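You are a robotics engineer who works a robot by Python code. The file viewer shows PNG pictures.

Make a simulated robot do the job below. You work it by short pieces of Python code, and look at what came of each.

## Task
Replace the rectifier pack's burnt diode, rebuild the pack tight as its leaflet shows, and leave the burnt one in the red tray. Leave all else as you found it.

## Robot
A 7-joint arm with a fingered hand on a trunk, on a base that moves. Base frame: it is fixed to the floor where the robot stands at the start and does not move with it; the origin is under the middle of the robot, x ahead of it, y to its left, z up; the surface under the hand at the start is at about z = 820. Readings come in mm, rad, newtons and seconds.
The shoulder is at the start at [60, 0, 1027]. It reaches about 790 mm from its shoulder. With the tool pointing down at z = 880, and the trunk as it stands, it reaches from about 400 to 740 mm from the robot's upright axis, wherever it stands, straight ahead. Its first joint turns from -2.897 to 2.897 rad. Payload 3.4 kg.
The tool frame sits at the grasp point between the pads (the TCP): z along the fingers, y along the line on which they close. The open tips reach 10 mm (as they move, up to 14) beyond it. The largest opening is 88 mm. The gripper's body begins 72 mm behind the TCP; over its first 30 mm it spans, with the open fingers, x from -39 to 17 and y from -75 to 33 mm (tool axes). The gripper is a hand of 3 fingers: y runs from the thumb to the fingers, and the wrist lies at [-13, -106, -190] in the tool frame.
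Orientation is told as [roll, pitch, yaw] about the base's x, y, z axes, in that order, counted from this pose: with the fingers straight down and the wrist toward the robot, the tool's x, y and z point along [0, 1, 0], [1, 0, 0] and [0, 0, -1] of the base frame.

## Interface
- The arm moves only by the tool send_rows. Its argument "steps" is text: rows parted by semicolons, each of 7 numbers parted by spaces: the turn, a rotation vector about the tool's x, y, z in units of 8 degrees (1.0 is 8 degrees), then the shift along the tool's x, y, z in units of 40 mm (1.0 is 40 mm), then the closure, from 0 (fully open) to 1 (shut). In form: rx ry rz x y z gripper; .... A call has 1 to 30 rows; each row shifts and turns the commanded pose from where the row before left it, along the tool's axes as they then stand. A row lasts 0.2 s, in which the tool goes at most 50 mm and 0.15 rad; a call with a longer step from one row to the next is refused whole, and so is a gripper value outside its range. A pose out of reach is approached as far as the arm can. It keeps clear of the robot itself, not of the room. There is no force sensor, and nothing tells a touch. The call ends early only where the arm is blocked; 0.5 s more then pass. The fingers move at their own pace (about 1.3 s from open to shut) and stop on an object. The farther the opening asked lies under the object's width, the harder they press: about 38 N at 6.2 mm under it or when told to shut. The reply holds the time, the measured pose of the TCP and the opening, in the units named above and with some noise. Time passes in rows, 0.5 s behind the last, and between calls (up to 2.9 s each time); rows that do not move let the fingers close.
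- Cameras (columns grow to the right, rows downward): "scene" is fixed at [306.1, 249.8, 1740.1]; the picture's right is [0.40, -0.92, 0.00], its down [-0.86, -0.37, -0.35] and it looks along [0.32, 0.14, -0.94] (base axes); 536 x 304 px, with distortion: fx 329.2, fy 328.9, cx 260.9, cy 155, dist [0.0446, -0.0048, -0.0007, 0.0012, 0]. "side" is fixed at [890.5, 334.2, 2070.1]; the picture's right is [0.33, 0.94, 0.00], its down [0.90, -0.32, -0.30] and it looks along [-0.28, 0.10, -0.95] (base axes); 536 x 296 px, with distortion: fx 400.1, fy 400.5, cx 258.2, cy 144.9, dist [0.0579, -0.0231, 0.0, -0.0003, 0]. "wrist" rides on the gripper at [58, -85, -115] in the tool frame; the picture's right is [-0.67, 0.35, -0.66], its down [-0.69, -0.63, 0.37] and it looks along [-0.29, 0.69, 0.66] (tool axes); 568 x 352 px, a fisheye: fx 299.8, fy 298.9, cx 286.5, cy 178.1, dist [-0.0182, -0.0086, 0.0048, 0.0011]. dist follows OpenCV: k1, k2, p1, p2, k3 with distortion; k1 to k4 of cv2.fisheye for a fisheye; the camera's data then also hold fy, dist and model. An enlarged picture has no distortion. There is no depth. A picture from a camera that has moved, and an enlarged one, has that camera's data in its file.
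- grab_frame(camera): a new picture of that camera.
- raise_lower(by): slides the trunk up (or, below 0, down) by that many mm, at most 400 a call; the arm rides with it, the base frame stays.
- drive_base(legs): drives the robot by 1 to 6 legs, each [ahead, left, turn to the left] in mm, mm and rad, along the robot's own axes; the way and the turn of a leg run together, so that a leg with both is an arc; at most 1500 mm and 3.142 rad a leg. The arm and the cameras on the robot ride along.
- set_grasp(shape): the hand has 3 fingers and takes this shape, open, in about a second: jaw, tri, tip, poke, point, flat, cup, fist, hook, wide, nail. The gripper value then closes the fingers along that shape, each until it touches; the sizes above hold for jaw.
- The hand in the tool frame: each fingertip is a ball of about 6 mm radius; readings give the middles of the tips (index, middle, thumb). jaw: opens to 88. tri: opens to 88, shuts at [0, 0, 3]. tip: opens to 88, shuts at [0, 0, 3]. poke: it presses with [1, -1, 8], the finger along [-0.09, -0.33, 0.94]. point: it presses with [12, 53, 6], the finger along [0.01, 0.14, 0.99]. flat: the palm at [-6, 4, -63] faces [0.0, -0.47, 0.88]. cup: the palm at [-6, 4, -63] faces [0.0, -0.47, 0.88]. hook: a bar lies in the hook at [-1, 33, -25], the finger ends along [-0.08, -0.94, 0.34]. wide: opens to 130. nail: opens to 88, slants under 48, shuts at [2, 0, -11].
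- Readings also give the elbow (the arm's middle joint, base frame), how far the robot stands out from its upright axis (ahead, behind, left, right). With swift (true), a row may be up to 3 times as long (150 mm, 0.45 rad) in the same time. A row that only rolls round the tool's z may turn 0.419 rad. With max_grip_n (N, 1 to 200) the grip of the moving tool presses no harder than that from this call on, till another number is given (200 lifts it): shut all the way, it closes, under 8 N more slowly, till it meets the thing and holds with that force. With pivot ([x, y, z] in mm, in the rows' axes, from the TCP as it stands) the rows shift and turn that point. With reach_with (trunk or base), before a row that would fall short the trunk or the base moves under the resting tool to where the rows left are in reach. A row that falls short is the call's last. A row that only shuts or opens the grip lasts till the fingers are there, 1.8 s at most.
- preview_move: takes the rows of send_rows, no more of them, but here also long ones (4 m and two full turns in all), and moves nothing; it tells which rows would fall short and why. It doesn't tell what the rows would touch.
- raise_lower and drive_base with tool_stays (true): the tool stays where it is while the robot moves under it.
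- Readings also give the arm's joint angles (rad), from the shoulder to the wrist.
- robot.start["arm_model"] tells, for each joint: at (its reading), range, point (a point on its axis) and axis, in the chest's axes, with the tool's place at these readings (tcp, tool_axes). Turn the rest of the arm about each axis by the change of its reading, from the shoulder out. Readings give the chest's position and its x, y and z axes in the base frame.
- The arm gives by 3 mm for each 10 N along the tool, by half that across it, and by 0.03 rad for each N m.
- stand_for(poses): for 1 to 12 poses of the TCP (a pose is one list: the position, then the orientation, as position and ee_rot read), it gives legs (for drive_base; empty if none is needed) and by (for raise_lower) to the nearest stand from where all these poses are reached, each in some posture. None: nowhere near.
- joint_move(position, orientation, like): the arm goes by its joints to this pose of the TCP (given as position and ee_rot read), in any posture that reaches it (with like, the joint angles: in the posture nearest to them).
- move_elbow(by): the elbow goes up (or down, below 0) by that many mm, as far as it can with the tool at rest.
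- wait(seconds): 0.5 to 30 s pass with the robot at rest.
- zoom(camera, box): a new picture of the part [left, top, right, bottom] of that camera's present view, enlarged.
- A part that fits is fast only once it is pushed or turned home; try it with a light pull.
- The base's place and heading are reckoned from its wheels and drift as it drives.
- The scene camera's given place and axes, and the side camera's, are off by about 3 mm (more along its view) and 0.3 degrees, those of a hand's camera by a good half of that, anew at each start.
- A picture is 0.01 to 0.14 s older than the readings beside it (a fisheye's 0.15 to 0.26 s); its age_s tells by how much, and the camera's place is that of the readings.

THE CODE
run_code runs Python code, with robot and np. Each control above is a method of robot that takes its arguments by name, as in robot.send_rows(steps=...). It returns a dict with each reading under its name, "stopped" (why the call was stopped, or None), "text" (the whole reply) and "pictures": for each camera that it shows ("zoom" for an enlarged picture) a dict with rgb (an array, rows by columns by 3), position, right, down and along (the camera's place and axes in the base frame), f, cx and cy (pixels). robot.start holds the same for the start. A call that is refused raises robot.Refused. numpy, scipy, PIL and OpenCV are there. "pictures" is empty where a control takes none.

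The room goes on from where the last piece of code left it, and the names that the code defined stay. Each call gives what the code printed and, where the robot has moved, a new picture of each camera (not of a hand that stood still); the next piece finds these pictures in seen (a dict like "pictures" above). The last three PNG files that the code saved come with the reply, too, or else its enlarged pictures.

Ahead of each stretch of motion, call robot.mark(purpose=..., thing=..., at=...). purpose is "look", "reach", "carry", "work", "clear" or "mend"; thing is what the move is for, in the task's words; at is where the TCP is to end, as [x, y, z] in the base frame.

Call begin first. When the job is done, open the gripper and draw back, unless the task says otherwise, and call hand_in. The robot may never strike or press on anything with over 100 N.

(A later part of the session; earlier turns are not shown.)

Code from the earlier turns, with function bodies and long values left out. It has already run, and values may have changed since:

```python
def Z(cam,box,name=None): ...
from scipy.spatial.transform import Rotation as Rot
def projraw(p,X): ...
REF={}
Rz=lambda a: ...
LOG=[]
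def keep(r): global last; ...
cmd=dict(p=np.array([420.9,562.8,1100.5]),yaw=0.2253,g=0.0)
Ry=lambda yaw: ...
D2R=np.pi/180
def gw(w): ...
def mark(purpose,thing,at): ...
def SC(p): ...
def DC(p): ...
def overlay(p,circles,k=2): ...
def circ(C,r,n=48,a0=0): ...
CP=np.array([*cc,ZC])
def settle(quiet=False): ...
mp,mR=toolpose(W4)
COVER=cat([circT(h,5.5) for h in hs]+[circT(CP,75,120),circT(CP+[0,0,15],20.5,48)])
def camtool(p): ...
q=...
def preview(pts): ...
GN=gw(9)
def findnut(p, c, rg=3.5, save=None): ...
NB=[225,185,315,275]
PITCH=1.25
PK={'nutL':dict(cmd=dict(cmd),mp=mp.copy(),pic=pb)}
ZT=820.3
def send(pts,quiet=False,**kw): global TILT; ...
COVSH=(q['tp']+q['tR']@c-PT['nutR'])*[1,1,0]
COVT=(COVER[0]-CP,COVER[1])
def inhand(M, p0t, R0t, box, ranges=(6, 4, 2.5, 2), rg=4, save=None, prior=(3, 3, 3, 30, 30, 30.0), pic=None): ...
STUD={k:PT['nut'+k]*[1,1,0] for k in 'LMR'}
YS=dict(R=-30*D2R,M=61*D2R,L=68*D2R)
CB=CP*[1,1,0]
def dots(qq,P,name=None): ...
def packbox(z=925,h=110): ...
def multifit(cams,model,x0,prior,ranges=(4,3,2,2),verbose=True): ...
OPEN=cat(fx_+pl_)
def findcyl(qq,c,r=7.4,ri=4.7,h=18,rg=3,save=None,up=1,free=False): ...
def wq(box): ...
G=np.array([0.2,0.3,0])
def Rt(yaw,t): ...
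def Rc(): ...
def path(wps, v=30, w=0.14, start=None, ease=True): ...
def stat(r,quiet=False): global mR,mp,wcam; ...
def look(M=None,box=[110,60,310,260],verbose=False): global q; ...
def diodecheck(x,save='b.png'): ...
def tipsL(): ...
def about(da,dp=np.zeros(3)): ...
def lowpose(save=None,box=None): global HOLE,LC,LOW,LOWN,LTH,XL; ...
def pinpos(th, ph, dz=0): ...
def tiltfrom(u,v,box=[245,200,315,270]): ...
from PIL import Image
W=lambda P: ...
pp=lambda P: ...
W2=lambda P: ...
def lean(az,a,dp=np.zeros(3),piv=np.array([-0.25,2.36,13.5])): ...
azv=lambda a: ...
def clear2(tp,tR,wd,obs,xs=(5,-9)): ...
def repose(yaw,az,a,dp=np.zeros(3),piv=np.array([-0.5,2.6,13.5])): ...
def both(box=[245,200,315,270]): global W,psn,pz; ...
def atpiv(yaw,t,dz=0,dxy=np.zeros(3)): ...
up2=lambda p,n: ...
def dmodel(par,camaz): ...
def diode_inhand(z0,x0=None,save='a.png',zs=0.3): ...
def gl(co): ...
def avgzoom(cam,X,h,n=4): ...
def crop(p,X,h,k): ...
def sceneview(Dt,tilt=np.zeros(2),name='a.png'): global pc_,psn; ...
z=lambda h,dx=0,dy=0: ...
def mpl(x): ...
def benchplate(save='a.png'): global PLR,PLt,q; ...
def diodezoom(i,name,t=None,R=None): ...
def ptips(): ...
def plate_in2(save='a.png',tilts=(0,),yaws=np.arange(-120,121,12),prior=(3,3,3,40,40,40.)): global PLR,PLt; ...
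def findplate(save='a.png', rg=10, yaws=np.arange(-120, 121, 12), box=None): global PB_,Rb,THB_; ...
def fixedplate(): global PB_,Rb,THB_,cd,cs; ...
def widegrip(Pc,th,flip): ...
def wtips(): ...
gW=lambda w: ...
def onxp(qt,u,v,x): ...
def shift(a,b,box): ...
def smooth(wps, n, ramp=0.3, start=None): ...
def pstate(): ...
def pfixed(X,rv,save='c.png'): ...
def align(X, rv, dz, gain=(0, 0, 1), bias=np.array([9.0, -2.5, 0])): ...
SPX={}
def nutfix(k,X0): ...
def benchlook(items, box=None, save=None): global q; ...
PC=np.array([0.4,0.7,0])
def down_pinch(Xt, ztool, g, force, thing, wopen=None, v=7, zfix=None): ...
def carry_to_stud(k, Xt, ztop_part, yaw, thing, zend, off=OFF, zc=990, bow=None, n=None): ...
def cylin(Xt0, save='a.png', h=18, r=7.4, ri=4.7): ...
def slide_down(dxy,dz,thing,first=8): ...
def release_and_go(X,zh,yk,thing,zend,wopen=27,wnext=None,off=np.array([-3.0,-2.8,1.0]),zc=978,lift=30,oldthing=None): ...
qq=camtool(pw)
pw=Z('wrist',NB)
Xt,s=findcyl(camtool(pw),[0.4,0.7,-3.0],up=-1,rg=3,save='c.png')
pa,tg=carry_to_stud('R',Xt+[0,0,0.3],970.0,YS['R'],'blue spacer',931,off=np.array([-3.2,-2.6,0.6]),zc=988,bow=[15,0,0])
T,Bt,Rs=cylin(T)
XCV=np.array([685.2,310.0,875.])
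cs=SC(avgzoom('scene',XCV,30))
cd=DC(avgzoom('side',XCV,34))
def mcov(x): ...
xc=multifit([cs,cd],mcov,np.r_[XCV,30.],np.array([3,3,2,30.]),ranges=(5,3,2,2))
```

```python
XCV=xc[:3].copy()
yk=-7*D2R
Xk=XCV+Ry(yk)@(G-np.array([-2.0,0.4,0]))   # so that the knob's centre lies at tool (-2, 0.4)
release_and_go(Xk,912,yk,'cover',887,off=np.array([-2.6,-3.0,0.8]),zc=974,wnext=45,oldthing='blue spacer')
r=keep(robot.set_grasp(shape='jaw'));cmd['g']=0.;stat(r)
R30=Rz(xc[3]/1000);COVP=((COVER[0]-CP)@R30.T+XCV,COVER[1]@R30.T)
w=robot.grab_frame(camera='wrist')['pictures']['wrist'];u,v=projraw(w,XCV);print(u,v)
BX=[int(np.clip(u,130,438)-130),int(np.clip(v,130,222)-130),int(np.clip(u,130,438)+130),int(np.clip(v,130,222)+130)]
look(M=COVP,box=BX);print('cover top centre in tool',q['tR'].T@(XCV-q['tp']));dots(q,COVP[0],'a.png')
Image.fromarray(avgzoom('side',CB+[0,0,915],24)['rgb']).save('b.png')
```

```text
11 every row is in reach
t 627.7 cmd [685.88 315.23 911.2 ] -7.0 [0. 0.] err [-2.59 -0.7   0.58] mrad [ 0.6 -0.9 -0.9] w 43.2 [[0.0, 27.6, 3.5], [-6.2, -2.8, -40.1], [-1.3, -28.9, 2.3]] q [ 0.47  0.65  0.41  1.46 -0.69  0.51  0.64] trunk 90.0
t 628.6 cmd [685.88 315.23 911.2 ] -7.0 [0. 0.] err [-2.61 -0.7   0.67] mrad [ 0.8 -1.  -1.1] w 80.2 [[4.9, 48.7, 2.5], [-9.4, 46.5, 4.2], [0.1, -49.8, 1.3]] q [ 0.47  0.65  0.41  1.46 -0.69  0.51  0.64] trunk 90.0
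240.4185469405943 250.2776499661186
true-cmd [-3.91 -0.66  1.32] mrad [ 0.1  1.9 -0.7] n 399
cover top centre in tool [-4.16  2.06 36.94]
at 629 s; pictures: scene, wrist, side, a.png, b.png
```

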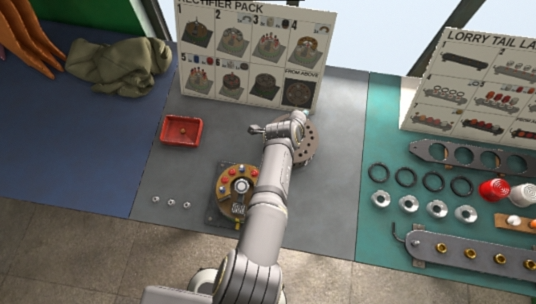

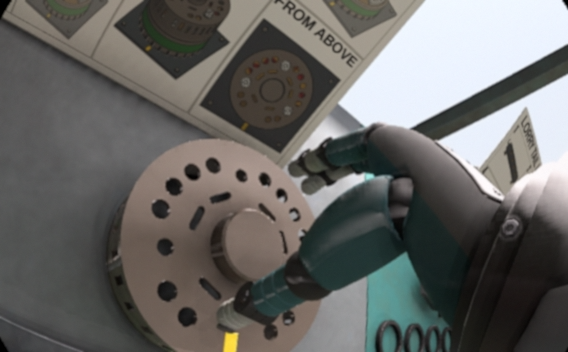

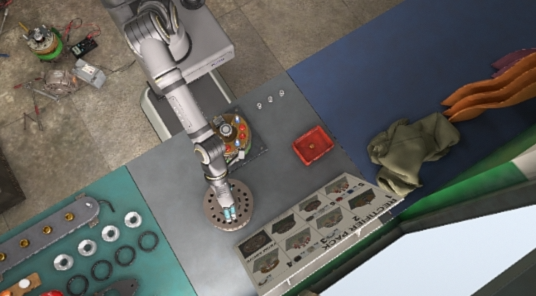

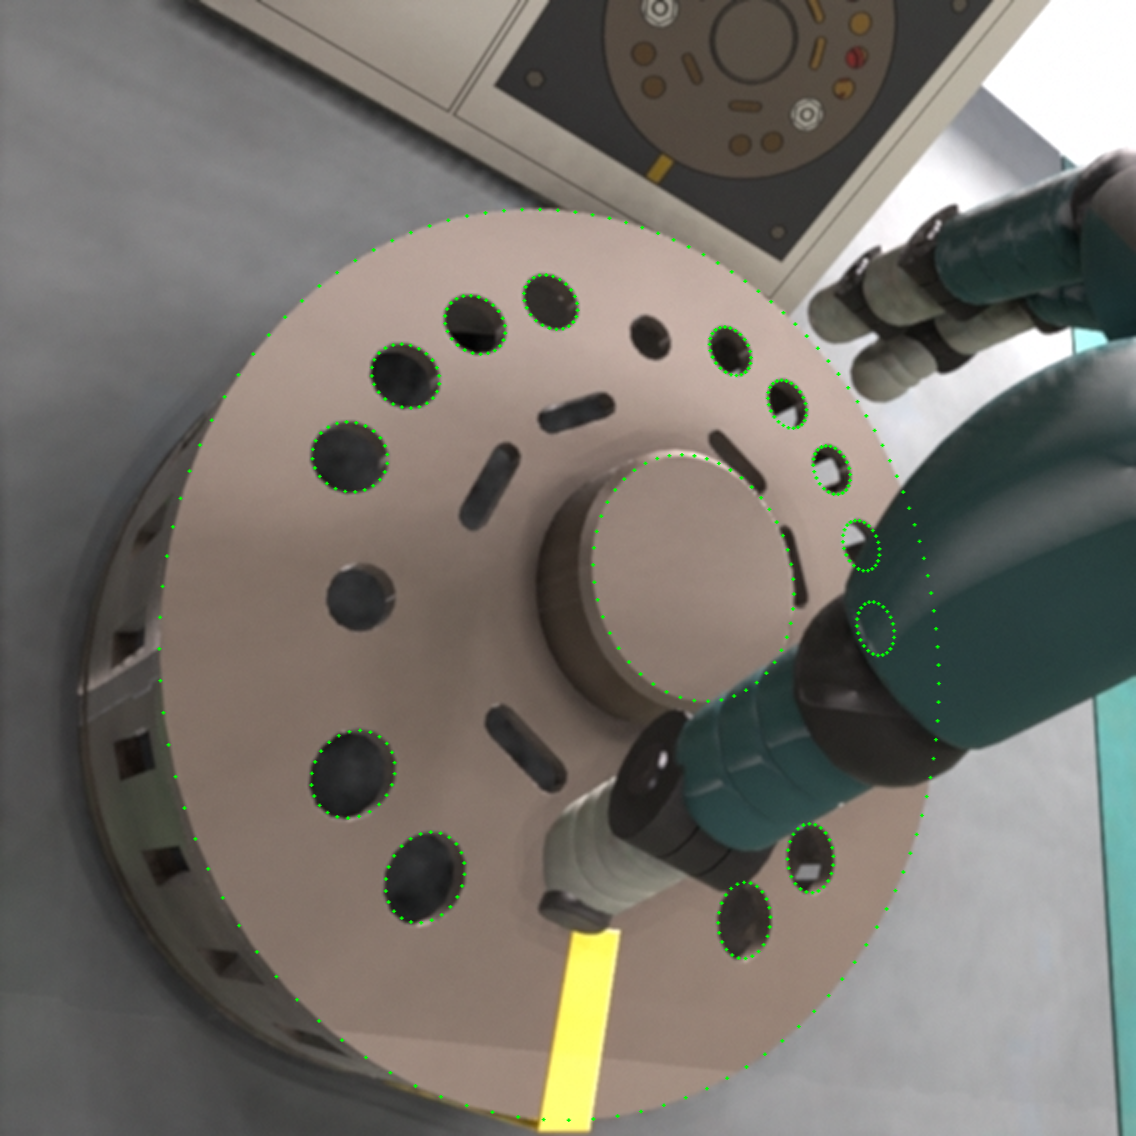

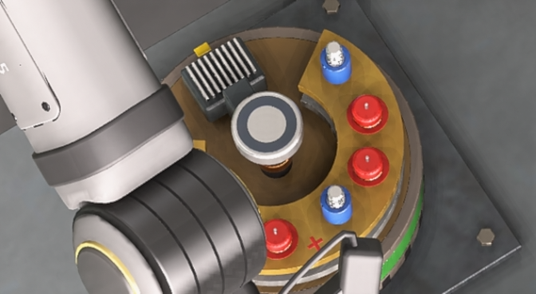

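```python
cs=SC(avgzoom('scene',CB+[0,0,920],26));cd=DC(avgzoom('side',CB+[0,0,920],26))
cc=[circ(STUD[k]+[0,0,934.5],7.4) for k in 'LMR']+[circ(STUD[k]+[0,0,947.2],2.8) for k in 'LMR']
Image.fromarray(np.vstack([overlay(cs,cc),overlay(cd,cc)])).save('b.png')
NF={k:nutfix(k,PK[k]['cmd']['p']*[1,1,0]+[-2,-2,ZT+11.4]) for k in ['nutL','nutM','nutR']}
Image.fromarray(np.hstack([np.vstack([o[2] for o in NF[k]]) for k in NF])).save('a.png')
NX={k:np.r_[(NF[k][0][0][:2]+NF[k][1][0][:2])/2,ZT+11.4] for k in NF}
```

```text
nutL [398.52 509.26] flat normal 57.7 3.97
nutL [399.19 509.17] flat normal 59.0 3.93
nutM [388.4  552.55] flat normal 57.2 3.93
nutM [389.12 552.27] flat normal 58.4 3.95
nutR [379.59 596.68] flat normal 57.1 3.82
nutR [380.34 596.36] flat normal 58.4 3.96
at 629 s; pictures: b.png, a.png
```

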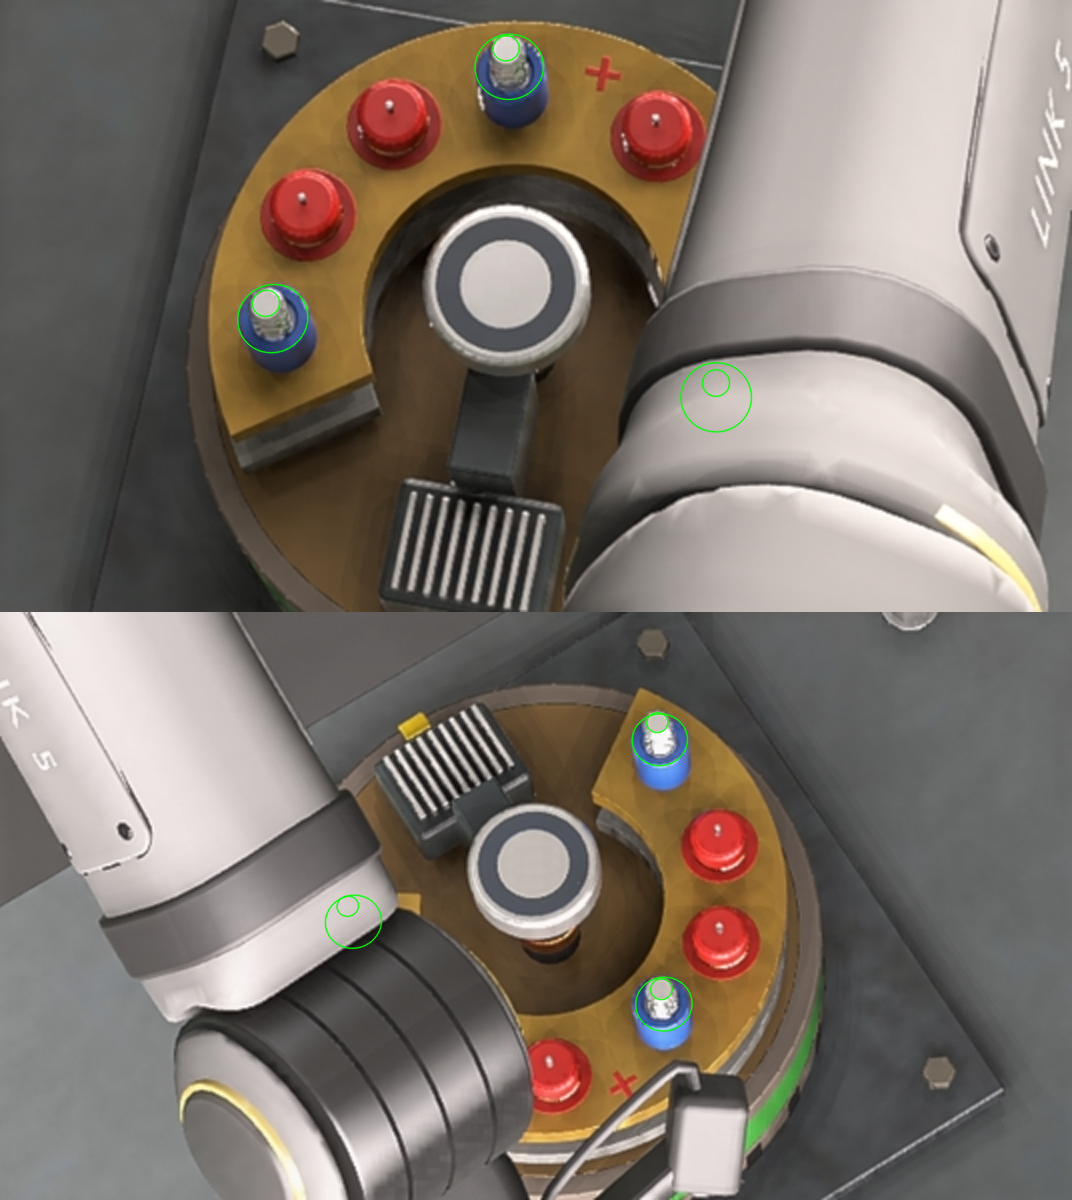

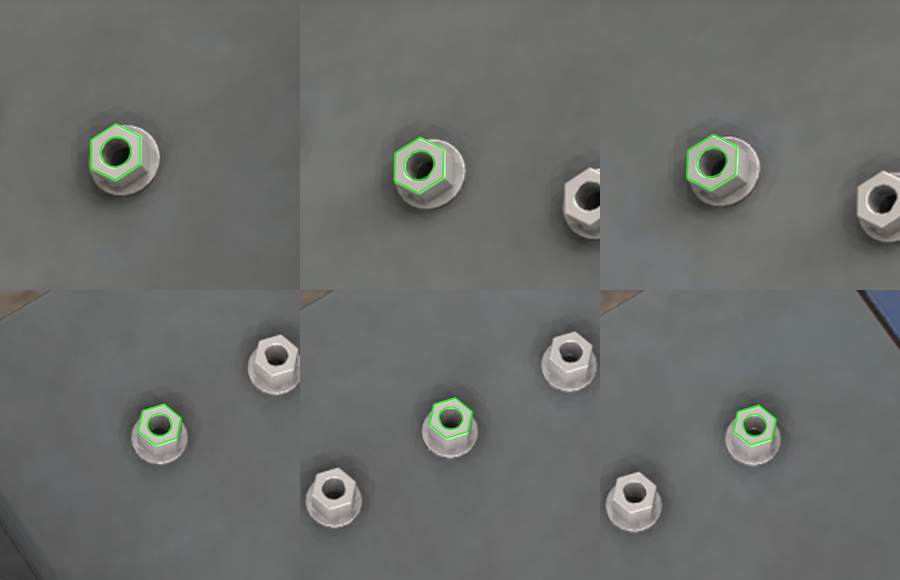

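```python
Image.fromarray(np.hstack([PK[k]['pic']['rgb'] for k in ['nutL','nutM','nutR']])).save('a.png')
for k in ['nutL','nutM','nutR']:
    print(k,findnut(PK[k]['pic'],[0,0,PK[k]['mp'][2]-ZT-11.4]))
print(type(REF),REF.keys() if isinstance(REF,dict) else len(REF), GN, 88*(1-GN), PITCH, COVSH)
print([ (round(l['t'],1),round(l['cmd']['yaw']/D2R,1),round(l['cmd']['p'][2],1),l['width']) for l in LOG if 'cmd' in l and l['t']<200])
```

```text
nutL (array([ 1.18,  1.82, -3.03]), np.float64(28.30623910521456), np.float64(2.7949398911455527))
nutM (array([-0.37,  1.15, -1.92]), np.float64(28.03113549933667), np.float64(2.891896198445456))
nutR (array([ 0.15,  0.56, -0.52]), np.float64(27.220632816782498), np.float64(3.096407189567334))
<class 'dict'> dict_keys([('scene', 'nutL'), ('scene', 'nutM'), ('scene', 'nutR'), ('side', 'nutL'), ('side', 'nutM'), ('side', 'nutR')]) 0.8977272727272727 9.000000000000002 1.25 [-0.07 -1.06  0.  ]
[(4.7, np.float64(-25.0), np.float64(1030.0), 52.6), (7.8, np.float64(-106.5), np.float64(980.0), 27.0), (8.3, np.float64(-106.5), np.float64(980.0), 27.2), (9.7, np.float64(-106.5), np.float64(947.0), 20.4), (10.2, np.float64(-106.5), np.float64(947.0), 21.0), (10.7, np.float64(-106.5), np.float64(947.0), 19.2), (11.2, np.float64(-106.5), np.float64(947.0), 21.7), (11.7, np.float64(-106.5), np.float64(947.0), 21.2), (12.2, np.float64(-106.5), np.float64(947.0), 21.2), (13.0, np.float64(-106.5), np.float64(947.0), 1.3), (13.6, np.float64(-106.5), np.float64(947.0), 0.0), (14.1, np.float64(-106.5), np.float64(947.0), 0.0), (15.2, np.float64(-106.5), np.float64(947.0), 26.9), (16.5, np.float64(-106.5), np.float64(975.0), 26.7), (17.4, np.float64(-106.5), np.float64(975.0), 82.7), (19.2, np.float64(-106.5), np.float64(975.0), 25.8), (19.7, np.float64(-106.5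), np.float64(975.0), 26.8), (21.3, np.float64(-117.0), np.float64(945.8), 26.7), (22.7, np.float64(-117.0), np.float64(945.8), 0.0), (23.4, np.float64(-117.0), np.float64(945.8), 0.0), (25.0, np.float64(-117.0), np.float64(945.8), 20.6), (25.5, np.float64(-117.0), np.float64(945.8), 22.8), (25.9, np.float64(-117.0), np.float64(944.8), 22.8), (26.7, np.float64(-117.0), np.float64(944.8), 14.4), (27.2, np.float64(-117.0), np.float64(944.8), 10.1), (28.1, np.float64(-117.0), np.float64(944.8), 7.1), (28.7, np.float64(-117.0), np.float64(944.8), 9.6), (31.4, np.float64(-72.0), np.float64(946.6), 3.3), (32.0, np.float64(-72.0), np.float64(946.6), 2.9), (36.5, np.float64(138.0), np.float64(948.0), 2.2), (37.0, np.float64(138.0), np.float64(948.0), 2.2), (39.3, np.float64(138.0), np.float64(948.0), 23.4), (39.8, np.float64(138.0), np.float64(948.0), 23.4), (41.5, np.float64(60.0), np.float64(954.4), 23.4), (42.0, np.float64(60.0), np.float64(954.4), 23.4), (43.5, np.float64(-20.0), np.float64(954.4), 23.4), (44.0, np.float64(-20.0), np.float64(954.4), 23.4), (45.5, np.float64(-102.0), np.float64(948.4), 23.4), (46.0, np.float64(-102.0), np.float64(948.4), 23.4), (47.6, np.float64(-102.0), np.float64(947.8), 12.4), (52.8, np.float64(168.0), np.float64(950.1), 11.6), (53.3, np.float64(168.0), np.float64(950.1), 11.8), (58.1, np.float64(-132.0), np.float64(949.1), 24.2), (58.6, np.float64(-132.0), np.float64(949.1), 24.2), (60.2, np.float64(-132.0), np.float64(948.8), 13.1), (65.7, np.float64(168.0), np.float64(951.8), 11.0), (66.2, np.float64(168.0), np.float64(951.8), 11.0), (71.0, np.float64(-132.0), np.float64(949.8), 25.2), (71.5, np.float64(-132.0), np.float64(949.8), 25.2), (78.3, np.float64(168.0), np.float64(954.1), 9.6), (78.8, np.float64(168.0), np.float64(954.1), 8.9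), (83.6, np.float64(-132.0), np.float64(950.6), 23.6), (84.2, np.float64(-132.0), np.float64(950.6), 23.6), (90.5, np.float64(168.0), np.float64(955.2), 9.3), (91.0, np.float64(168.0), np.float64(955.2), 10.0), (95.8, np.float64(-132.0), np.float64(950.8), 23.5), (96.3, np.float64(-132.0), np.float64(950.8), 23.5), (102.6, np.float64(168.0), np.float64(955.1), 13.1), (103.1, np.float64(168.0), np.float64(955.1), 11.8), (109.5, np.float64(30.0), np.float64(841.4), 11.0), (110.0, np.float64(30.0), np.float64(841.4), 11.0), (110.9, np.float64(30.0), np.float64(826.1), 11.0), (112.5, np.float64(30.0), np.float64(826.1), 30.4), (113.0, np.float64(30.0), np.float64(826.1), 24.5), (120.4, np.float64(-136.5), np.float64(946.2), 22.7), (120.9, np.float64(-136.5), np.float64(946.2), 22.7), (127.7, np.float64(155.0), np.float64(947.5), 10.1), (128.2, np.float64(155.0), np.float64(947.5), 9.8), (133.1, np.float64(-138.0), np.float64(946.0), 26.3), (133.6, np.float64(-138.0), np.float64(946.0), 26.3), (140.5, np.float64(153.0), np.float64(947.5), 14.6), (141.0, np.float64(153.0), np.float64(947.5), 13.6), (145.3, np.float64(-138.0), np.float64(947.0), 22.7), (145.8, np.float64(-138.0), np.float64(947.0), 22.7), (152.4, np.float64(153.0), np.float64(948.5), 10.0), (152.9, np.float64(153.0), np.float64(948.5), 10.3), (157.3, np.float64(-138.0), np.float64(947.4), 23.5), (157.8, np.float64(-138.0), np.float64(947.4), 23.5), (164.0, np.float64(153.0), np.float64(948.9), 12.6), (164.5, np.float64(153.0), np.float64(948.9), 12.6), (168.9, np.float64(-138.0), np.float64(948.5), 23.0), (169.4, np.float64(-138.0), np.float64(948.5), 23.0), (176.0, np.float64(153.0), np.float64(952.9), 11.1), (176.5, np.float64(153.0), np.float64(952.9), 11.2), (177.1, np.float64(153.0), np.float64(955.9), 10.8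), (177.6, np.float64(153.0), np.float64(955.9), 10.8), (182.7, np.float64(30.0), np.float64(828.8), 9.4), (184.3, np.float64(30.0), np.float64(828.8), 28.7), (184.8, np.float64(30.0), np.float64(828.8), 21.0), (191.3, np.float64(-136.5), np.float64(969.0), 25.3), (191.9, np.float64(-136.5), np.float64(969.0), 25.3), (193.2, np.float64(-136.5), np.float64(947.6), 25.4), (193.7, np.float64(-136.5), np.float64(947.6), 21.2)]
at 629 s; pictures: a.png
```

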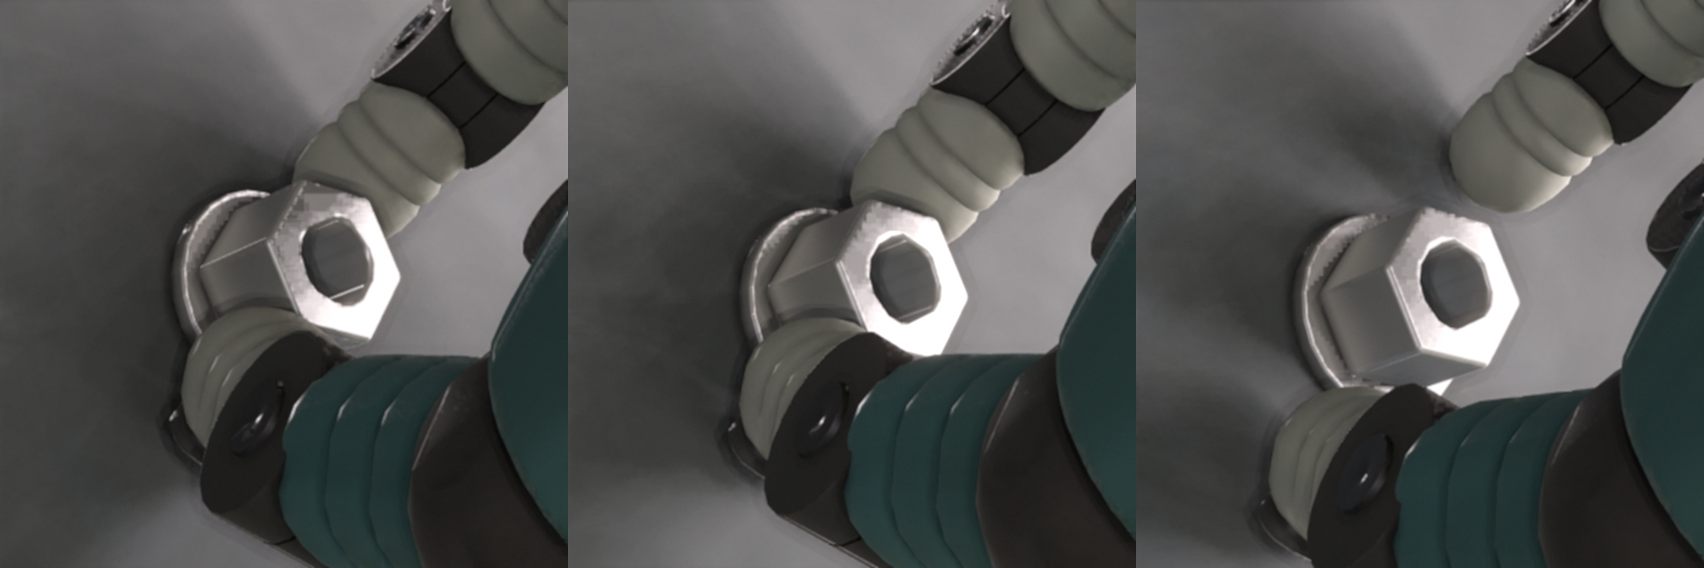

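```python
y=cmd['yaw'];p0=cmd['p'].copy();tg=p0+Ry(y)@(np.array([-4.16,2.06,36.94])-[-2.3,0.5,11.6])
mid=tg+[0,0,13]
pts=[(p,yy,gw(60),t) for p,yy,_,t in path([(mid,None,None,7),(tg,None,None,6)])]
mark('reach','cover',tg)
send(pts+[(tg,y,gw(60)),(tg,y,1.0)],quiet=True,max_grip_n=20);settle()
COVC=(COVER[0]-CP,COVER[1])
def coverin(t0,R0,save='a.png'):
    t,R,p=inhand(COVC,t0,R0,[110,92,370,352],save=save,rg=3)
    return t,R
R0=Rc().T@Rz(0.030)
tC,RCv=coverin(np.array([-2.3,0.5,11.6]),R0)
print(tC,Rot.from_matrix(Rc()@RCv).as_rotvec()*1000)
```

```text
t 632.6 cmd [687.2  313.2  885.86] -7.0 [0. 0.] err [-2.1  -1.55 -0.79] mrad [-1.2 -1.8 -2. ] w 33.4 [[4.1, 23.1, 3.4], [-8.5, 22.3, 3.4], [1.0, -27.0, 3.2]] q [ 0.44  0.69  0.36  1.47 -0.72  0.45  0.68] trunk 90.0
edgefit [ 0.12 -0.15 -0.48 -1.63 -0.6  -2.14] n 354 / 480 inl 319 med 0.26
[-2.38  0.15 11.12] [-0.82 -1.53 32.14]
at 633 s; pictures: scene, wrist, side, a.png
```

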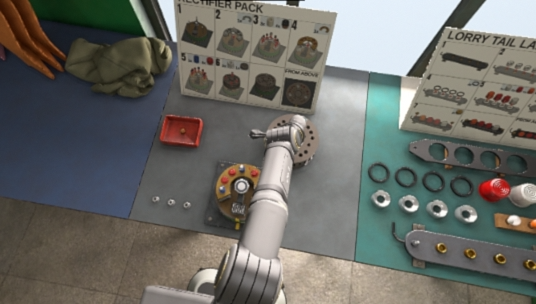

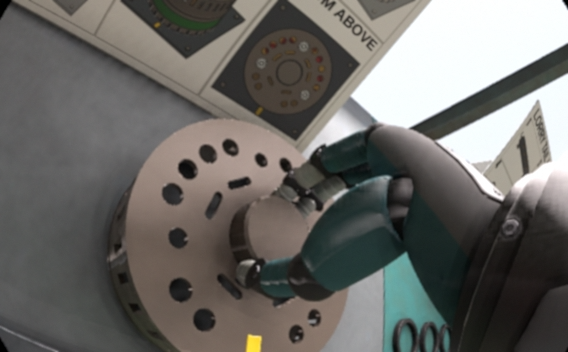

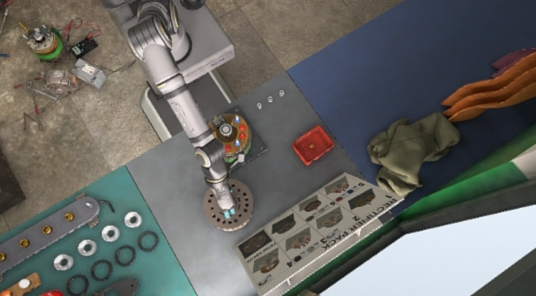

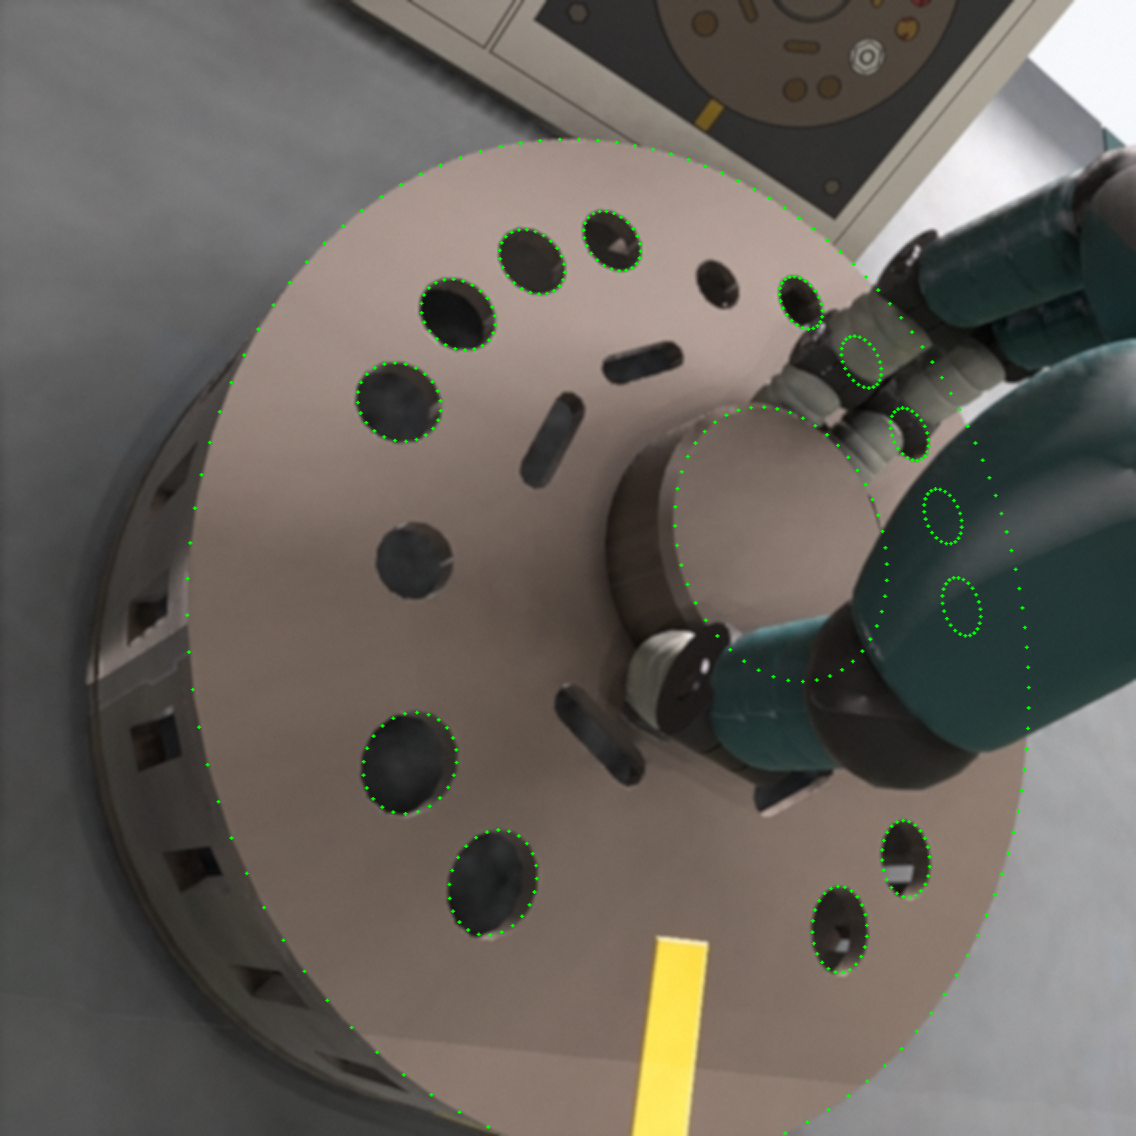

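```python
yc=cmd['yaw']-0.032
tg=CB+[0,0,980]-Ry(yc)@tC-np.array([-3.2,-2.2,0.6])
p0=cmd['p'].copy();d=(tg-p0)*[1,1,0];y0=cmd['yaw']
pa=smooth([(p0+[0,0,25],None,None,None),(p0*[1,1,0]+0.04*d+[0,0,975],None,None,None),(p0*[1,1,0]+0.3*d+[0,0,1028],y0-0.01,None,None),(p0*[1,1,0]+0.62*d+[0,0,1036],y0-0.025,None,None),(p0*[1,1,0]+0.94*d+[0,0,1028],yc,None,None),(tg+[0,0,18],yc,None,None),(tg,yc,None,None)],22)
print(preview(pa))
for x in pa: print(round(np.linalg.norm((x[0]-tg)[:2]),1),round(x[0][2]-66.4,1),end=' | ')
mark('carry','cover',tg*[1,1,0]+[0,0,948.5]);send(pa,quiet=True);settle()
def coverstate(z0,save=True):
    global tC,RCv
    tC,RCv=coverin(tC,RCv);rv=Rot.from_matrix(mR@RCv).as_rotvec()*1000
    X0=cmd['p']+[-3.2,-2.2,0.6]+Rc()@tC
    print('in tool',tC,'by cmd: centre',X0-CP,'rot',Rot.from_matrix(Rc()@RCv).as_rotvec()*1000,'by reading',rv)
    cs=SC(avgzoom('scene',X0,30));cd=DC(avgzoom('side',X0,34))
    def m(x):
        R=Rot.from_rotvec(x[3:]/1000).as_matrix();mm=(COVC[0]@R.T+x[:3],COVC[1]@R.T);return [mm,mm]
    x=multifit([cs,cd],m,np.r_[X0,rv],np.array([2,2,2,5,5,20.]),ranges=(6,4,3,2,2))
    R=Rot.from_rotvec(x[3:]/1000).as_matrix()
    print('fixed: centre',x[:3]-CP,'rot',x[3:])
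    for k in 'LMR': print(k,'hole-stud',(x[:3]+R@((STUD[k]-CB)*[1,1,0]))-STUD[k]-[0,0,937.7])
    if save: dots(cs,m(x)[0][0],'b.png');dots(cd,m(x)[0][0],'c.png')
    return x
xc=coverstate(980)
```

```text
every row is in reach
210.7 820.8 | 210.7 826.1 | 210.7 836.0 | 210.6 850.2 | 209.5 867.9 | 206.8 887.8 | 202.4 908.3 | 193.0 927.0 | 179.1 942.7 | 162.4 955.3 | 142.8 962.7 | 122.2 966.3 | 101.3 968.7 | 80.3 969.6 | 59.3 968.9 | 38.4 967.0 | 18.7 963.4 | 4.4 953.9 | 0.0 940.7 | 0.0 930.8 | 0.0 925.4 | 0.0 924.1 | t 637.9 cmd [486.73 378.14 990.52] -8.8 [0. 0.] err [-3.16 -2.34  0.09] mrad [ 4.3  0.5 -2.8] w 32.6 [[5.5, 22.6, 3.1], [-9.8, 23.0, 3.1], [0.1, -27.0, 3.2]] q [ 0.64 -0.23  0.66  2.22 -0.22  0.53  0.59] trunk 90.0
edgefit [ -0.02   0.08   0.59   3.13  27.97 -18.06] n 343 / 480 inl 310 med 0.25
in tool [-3.3  -0.32 11.71] by cmd: centre [-0.61 -0.84 41.71] rot [27.29 -2.74 18.17] by reading [31.63 -2.3  15.37]
multifit [480.45 373.05 979.89  20.87  -2.38  17.97] [(362, 480), (416, 480)] med 0.25
fixed: centre [-2.86 -0.51 42.19] rot [20.87 -2.38 17.97]
L hole-stud [-3.63 -0.97 43.03]
M hole-stud [-3.23  0.3  42.74]
R hole-stud [-1.97 -0.56 41.15]
at 638 s; pictures: scene, wrist, side, a.png, b.png, c.png
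```

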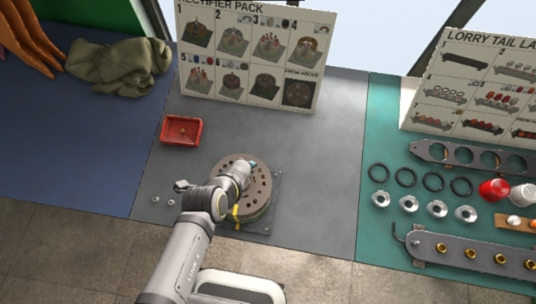

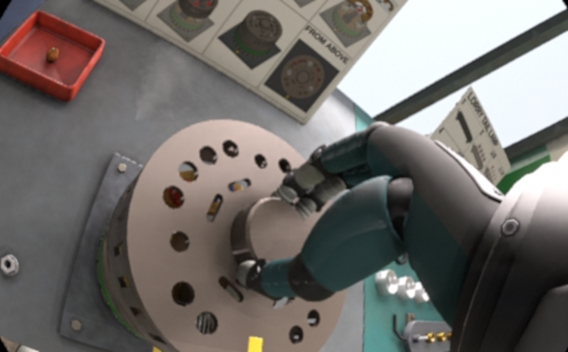

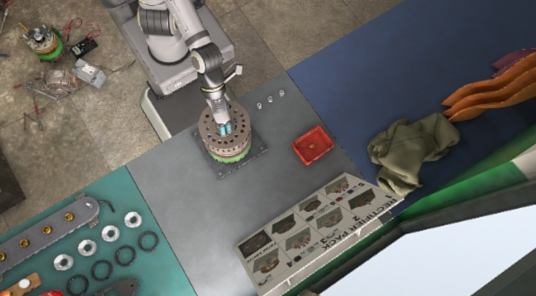

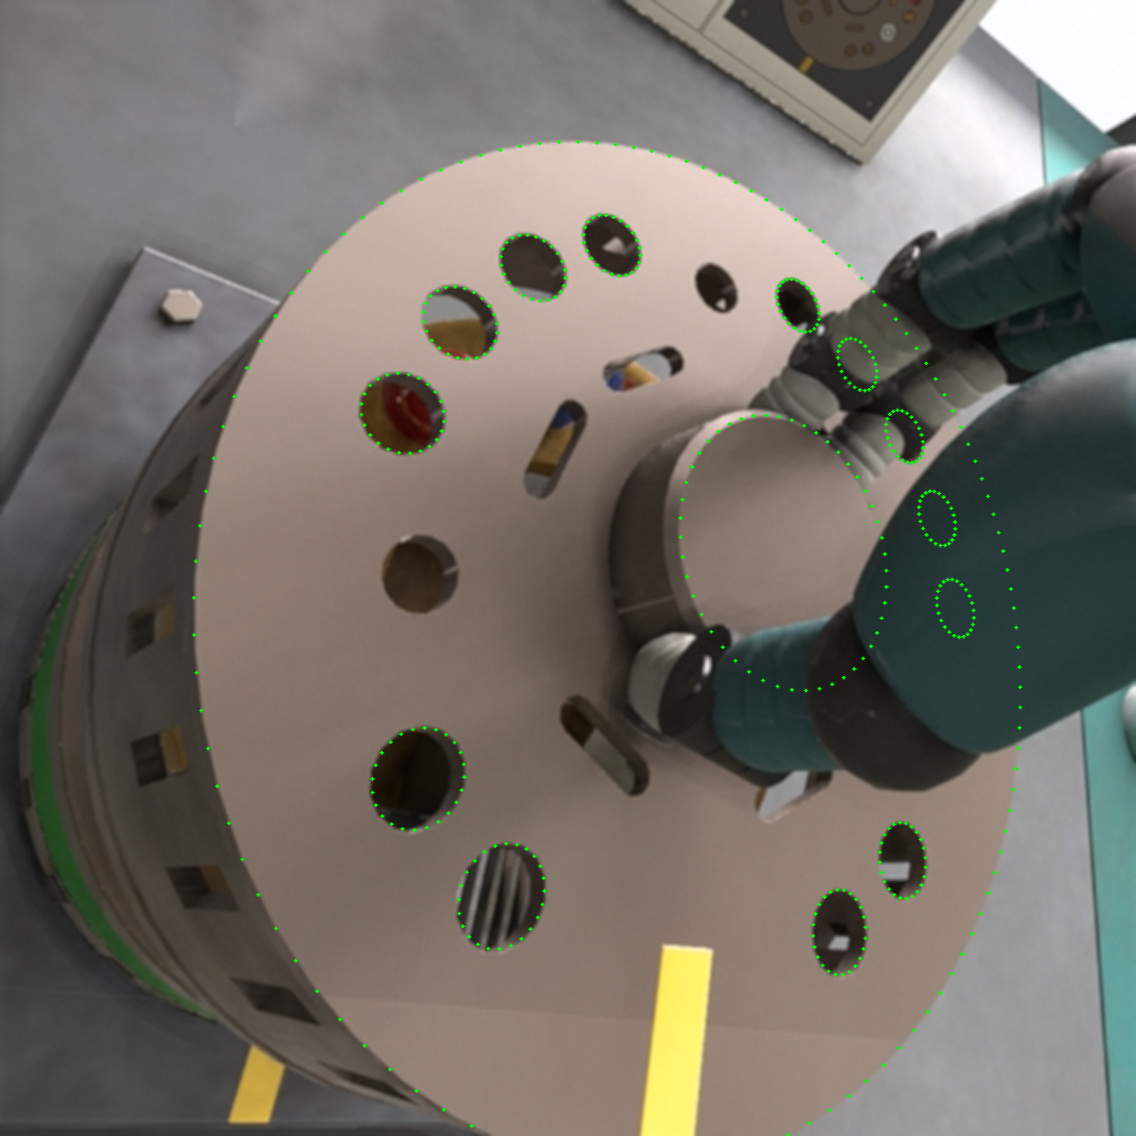

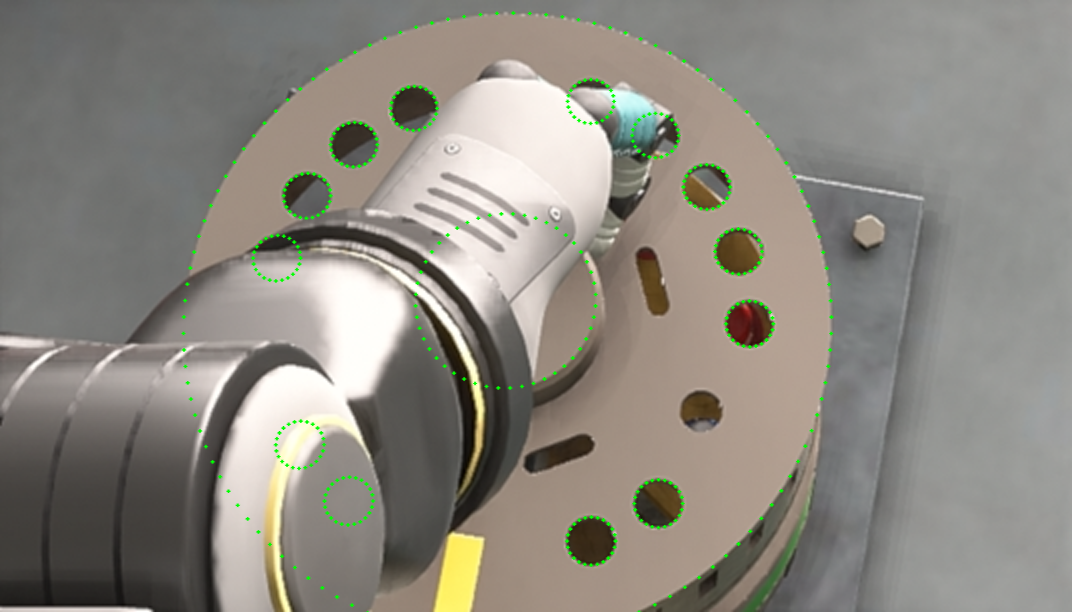

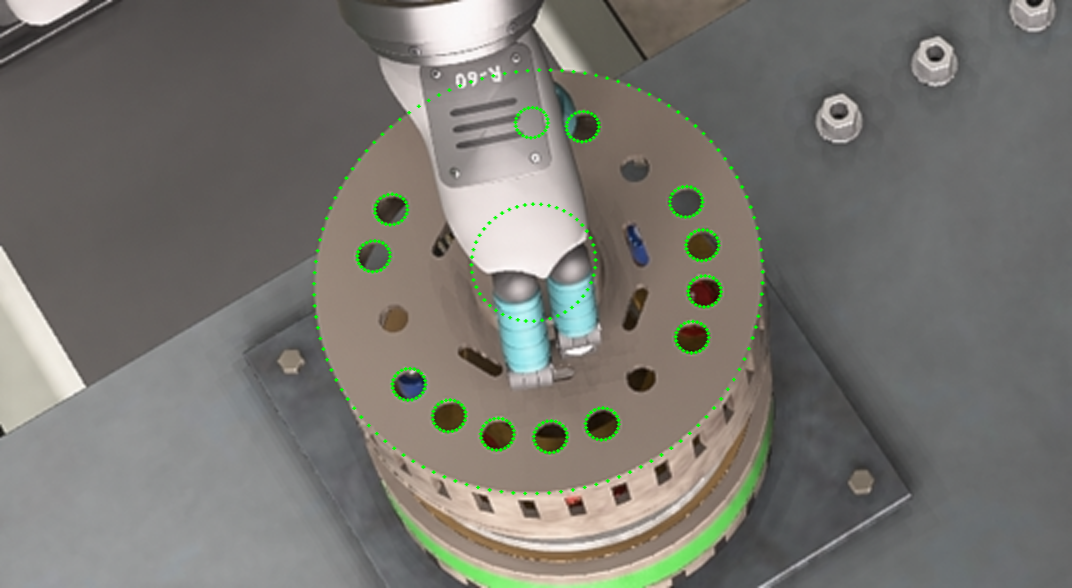

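```python
def cover_move(dc,rv,steps,thing='cover',zend=948.5,purpose='carry'):
    # dc: shift of the cover's centre; rv: turn about it (world, mrad); steps: list of (share of correction, dz)
    R0=Rc();c0=cmd['p']+R0@tC;y0=cmd['yaw'];t0=cmd['t'].copy();pts=[]
    y1=y0+rv[2]/1000;t1=t0+(Ry(y1).T@np.array([rv[0],rv[1],0])/1000)[:2]
    for s,dz in steps:
        y=y0+(y1-y0)*s;t=t0+(t1-t0)*s;c=c0+np.r_[np.array(dc)*s,dz]
        pts.append((c-Rt(y,t)@tC,y,cmd['g'],t))
    mark(purpose,thing,pts[-1][0]*[1,1,0]+[0,0,zend]);send(pts,quiet=True);settle()
cover_move([2.7,0.5],[-25,2.3,-18],[(0.4,-1),(0.85,-3.5),(1,-8),(1,-14),(1,-19.5),(1,-23.5),(1,-25.5)])
xc=coverstate(954)
```

```text
t 640.1 cmd [489.51 378.92 964.94] -9.9 [-0.1 -1.4] err [-4.84 -3.03  0.52] mrad [-1.2 -5.  -1.2] w 32.8 [[5.5, 22.6, 3.1], [-9.8, 23.0, 3.1], [0.1, -27.0, 3.2]] q [ 0.72 -0.18  0.78  2.25 -0.41  0.48  0.79] trunk 90.0
edgefit [-0.03 -0.14 -0.06 -1.39  2.88 -0.94] n 335 / 480 inl 302 med 0.25
in tool [-3.53 -0.31 11.65] by cmd: centre [ 2.07 -0.57 16.27] rot [ 4.87 -2.52  1.16] by reading [ 3.66 -7.49  0.  ]
multifit [483.94 372.51 954.84  -0.05  -8.54   1.6 ] [(358, 480), (411, 480)] med 0.26
fixed: centre [ 0.63 -1.05 17.14] rot [-0.05 -8.54  1.6 ]
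L hole-stud [ 0.56 -1.09 16.93]
M hole-stud [ 0.59 -0.98 17.53]
R hole-stud [ 0.71 -1.06 17.12]
at 640 s; pictures: scene, wrist, side, a.png, b.png, c.png
```

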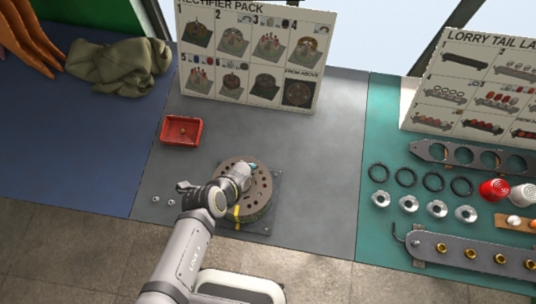

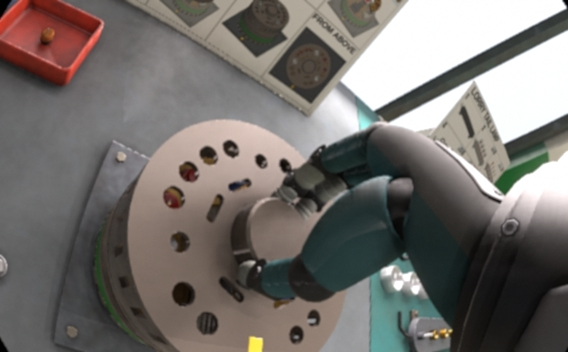

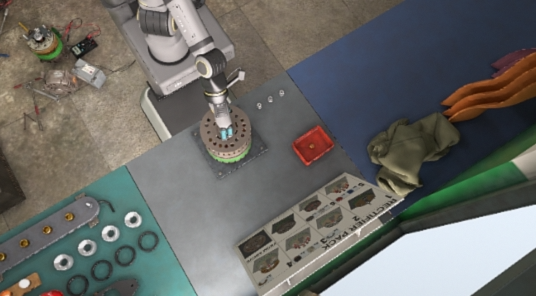

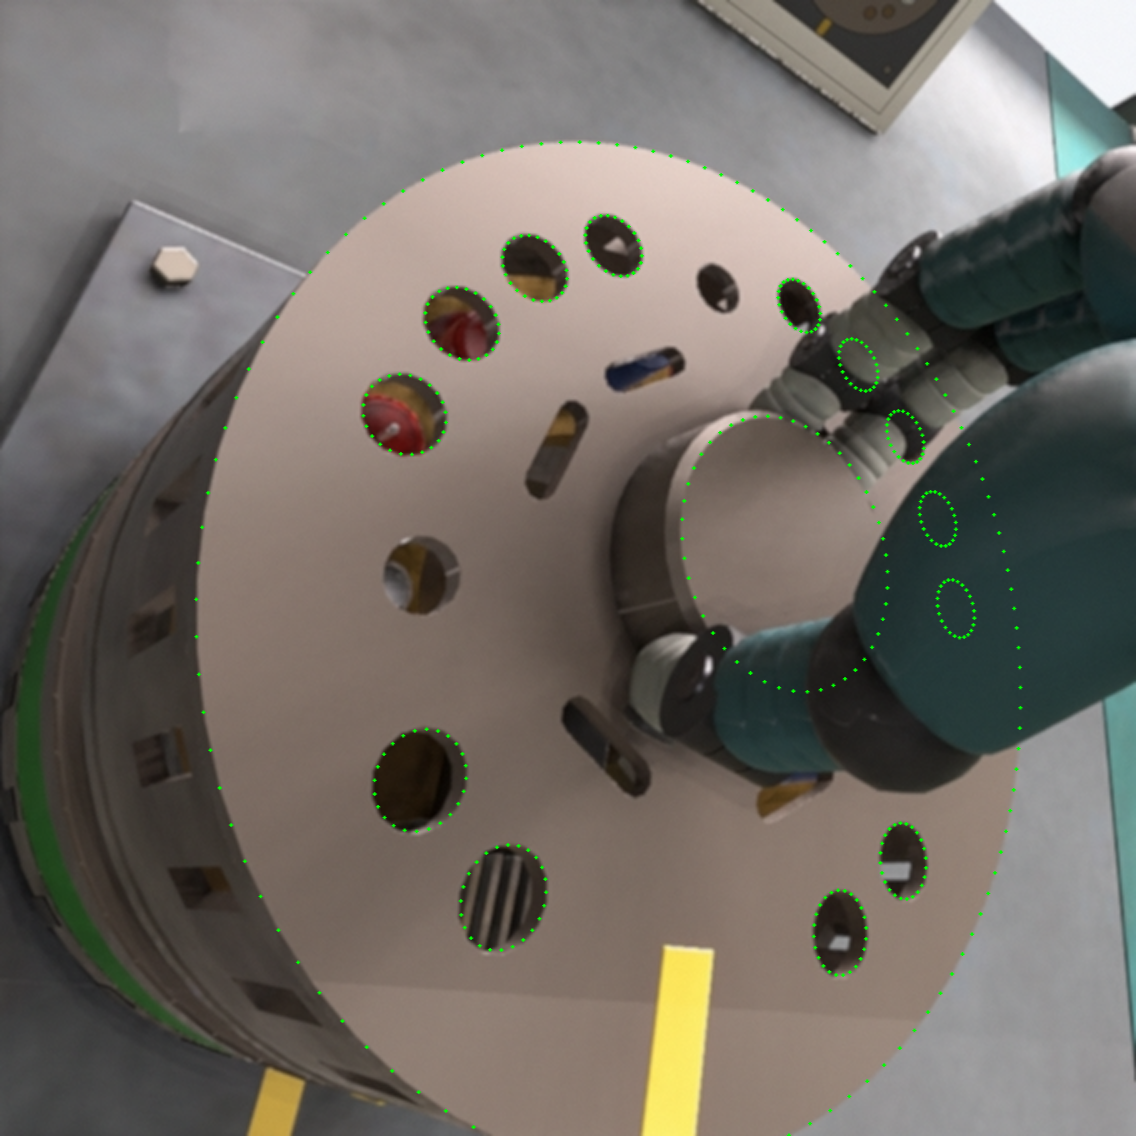

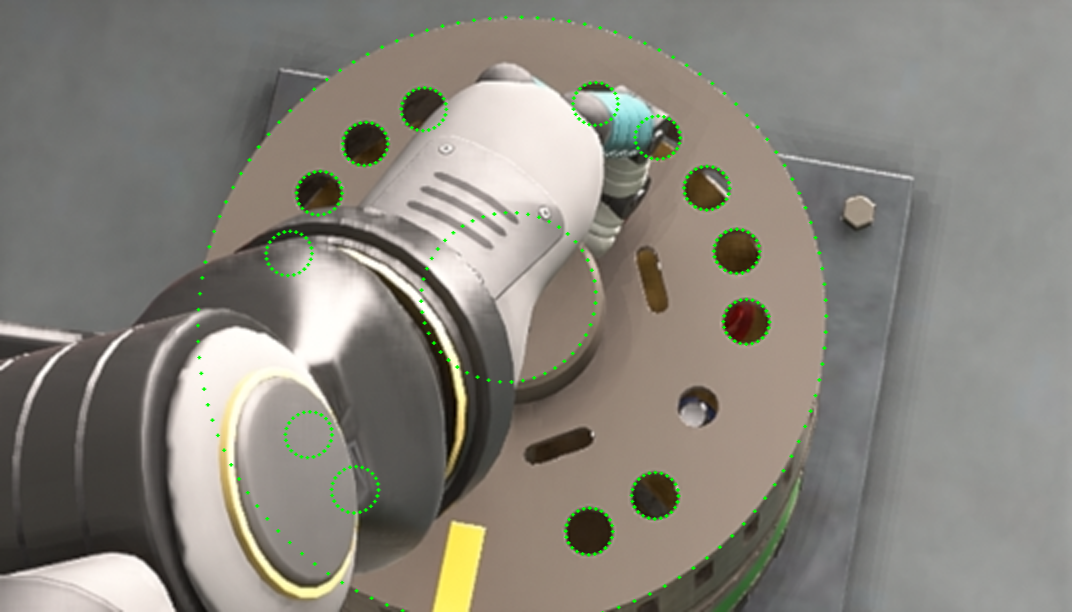

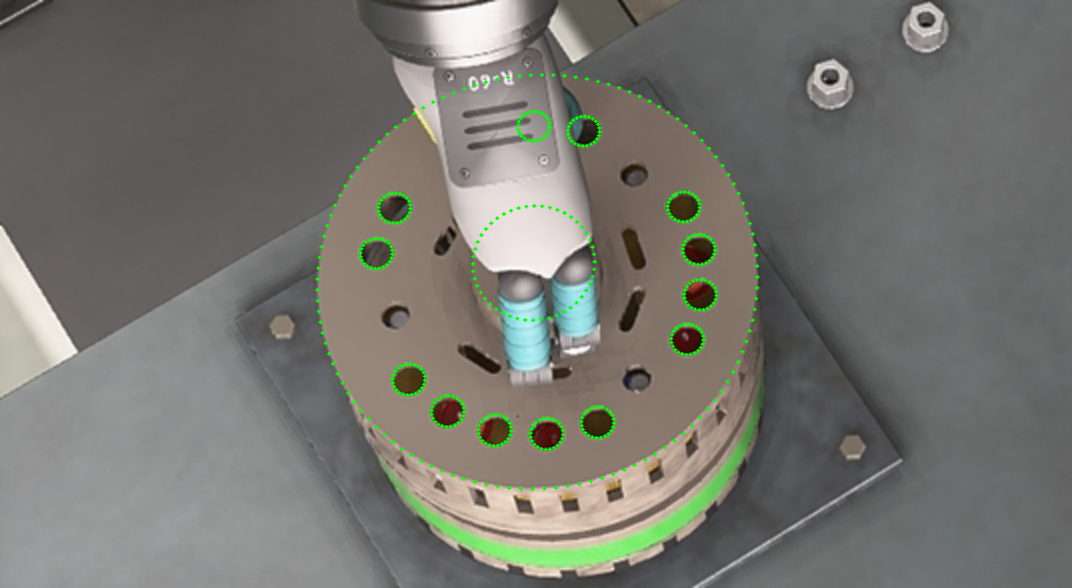

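```python
cover_move([-0.6,1.05],[-1,3,-1],[(0.6,-0.8),(1,-2.2),(1,-4),(1,-6),(1,-8),(1,-10.5),(1,-13),(1,-15.2),(1,-16.8),(1,-17.7)])
xc=coverstate(938)
```

```text
t 643.4 cmd [488.95 379.98 947.23] -9.9 [ 0.  -1.5] err [-3.6  -1.99  1.7 ] mrad [-1.8 -1.8 -0.5] w 32.8 [[5.5, 22.6, 3.1], [-9.8, 23.0, 3.1], [0.1, -27.0, 3.2]] q [ 0.76 -0.13  0.85  2.26 -0.53  0.45  0.92] trunk 90.0
edgefit [ 0.04  0.18 -0.23 -2.32 -0.16 -1.96] n 339 / 480 inl 310 med 0.25
in tool [-3.7  -0.33 11.42] by cmd: centre [ 1.42  0.33 -1.19] rot [ 3.32 -1.72  2.14] by reading [ 1.51 -3.57  1.69]
multifit [483.65 374.14 938.06  -2.07  -1.21   3.38] [(360, 480), (425, 480)] med 0.25
fixed: centre [0.34 0.57 0.36] rot [-2.07 -1.21  3.38]
L hole-stud [0.2  0.49 0.24]
M hole-stud [0.27 0.73 0.37]
R hole-stud [0.51 0.56 0.46]
at 643 s; pictures: scene, wrist, side, a.png, b.png, c.png
```

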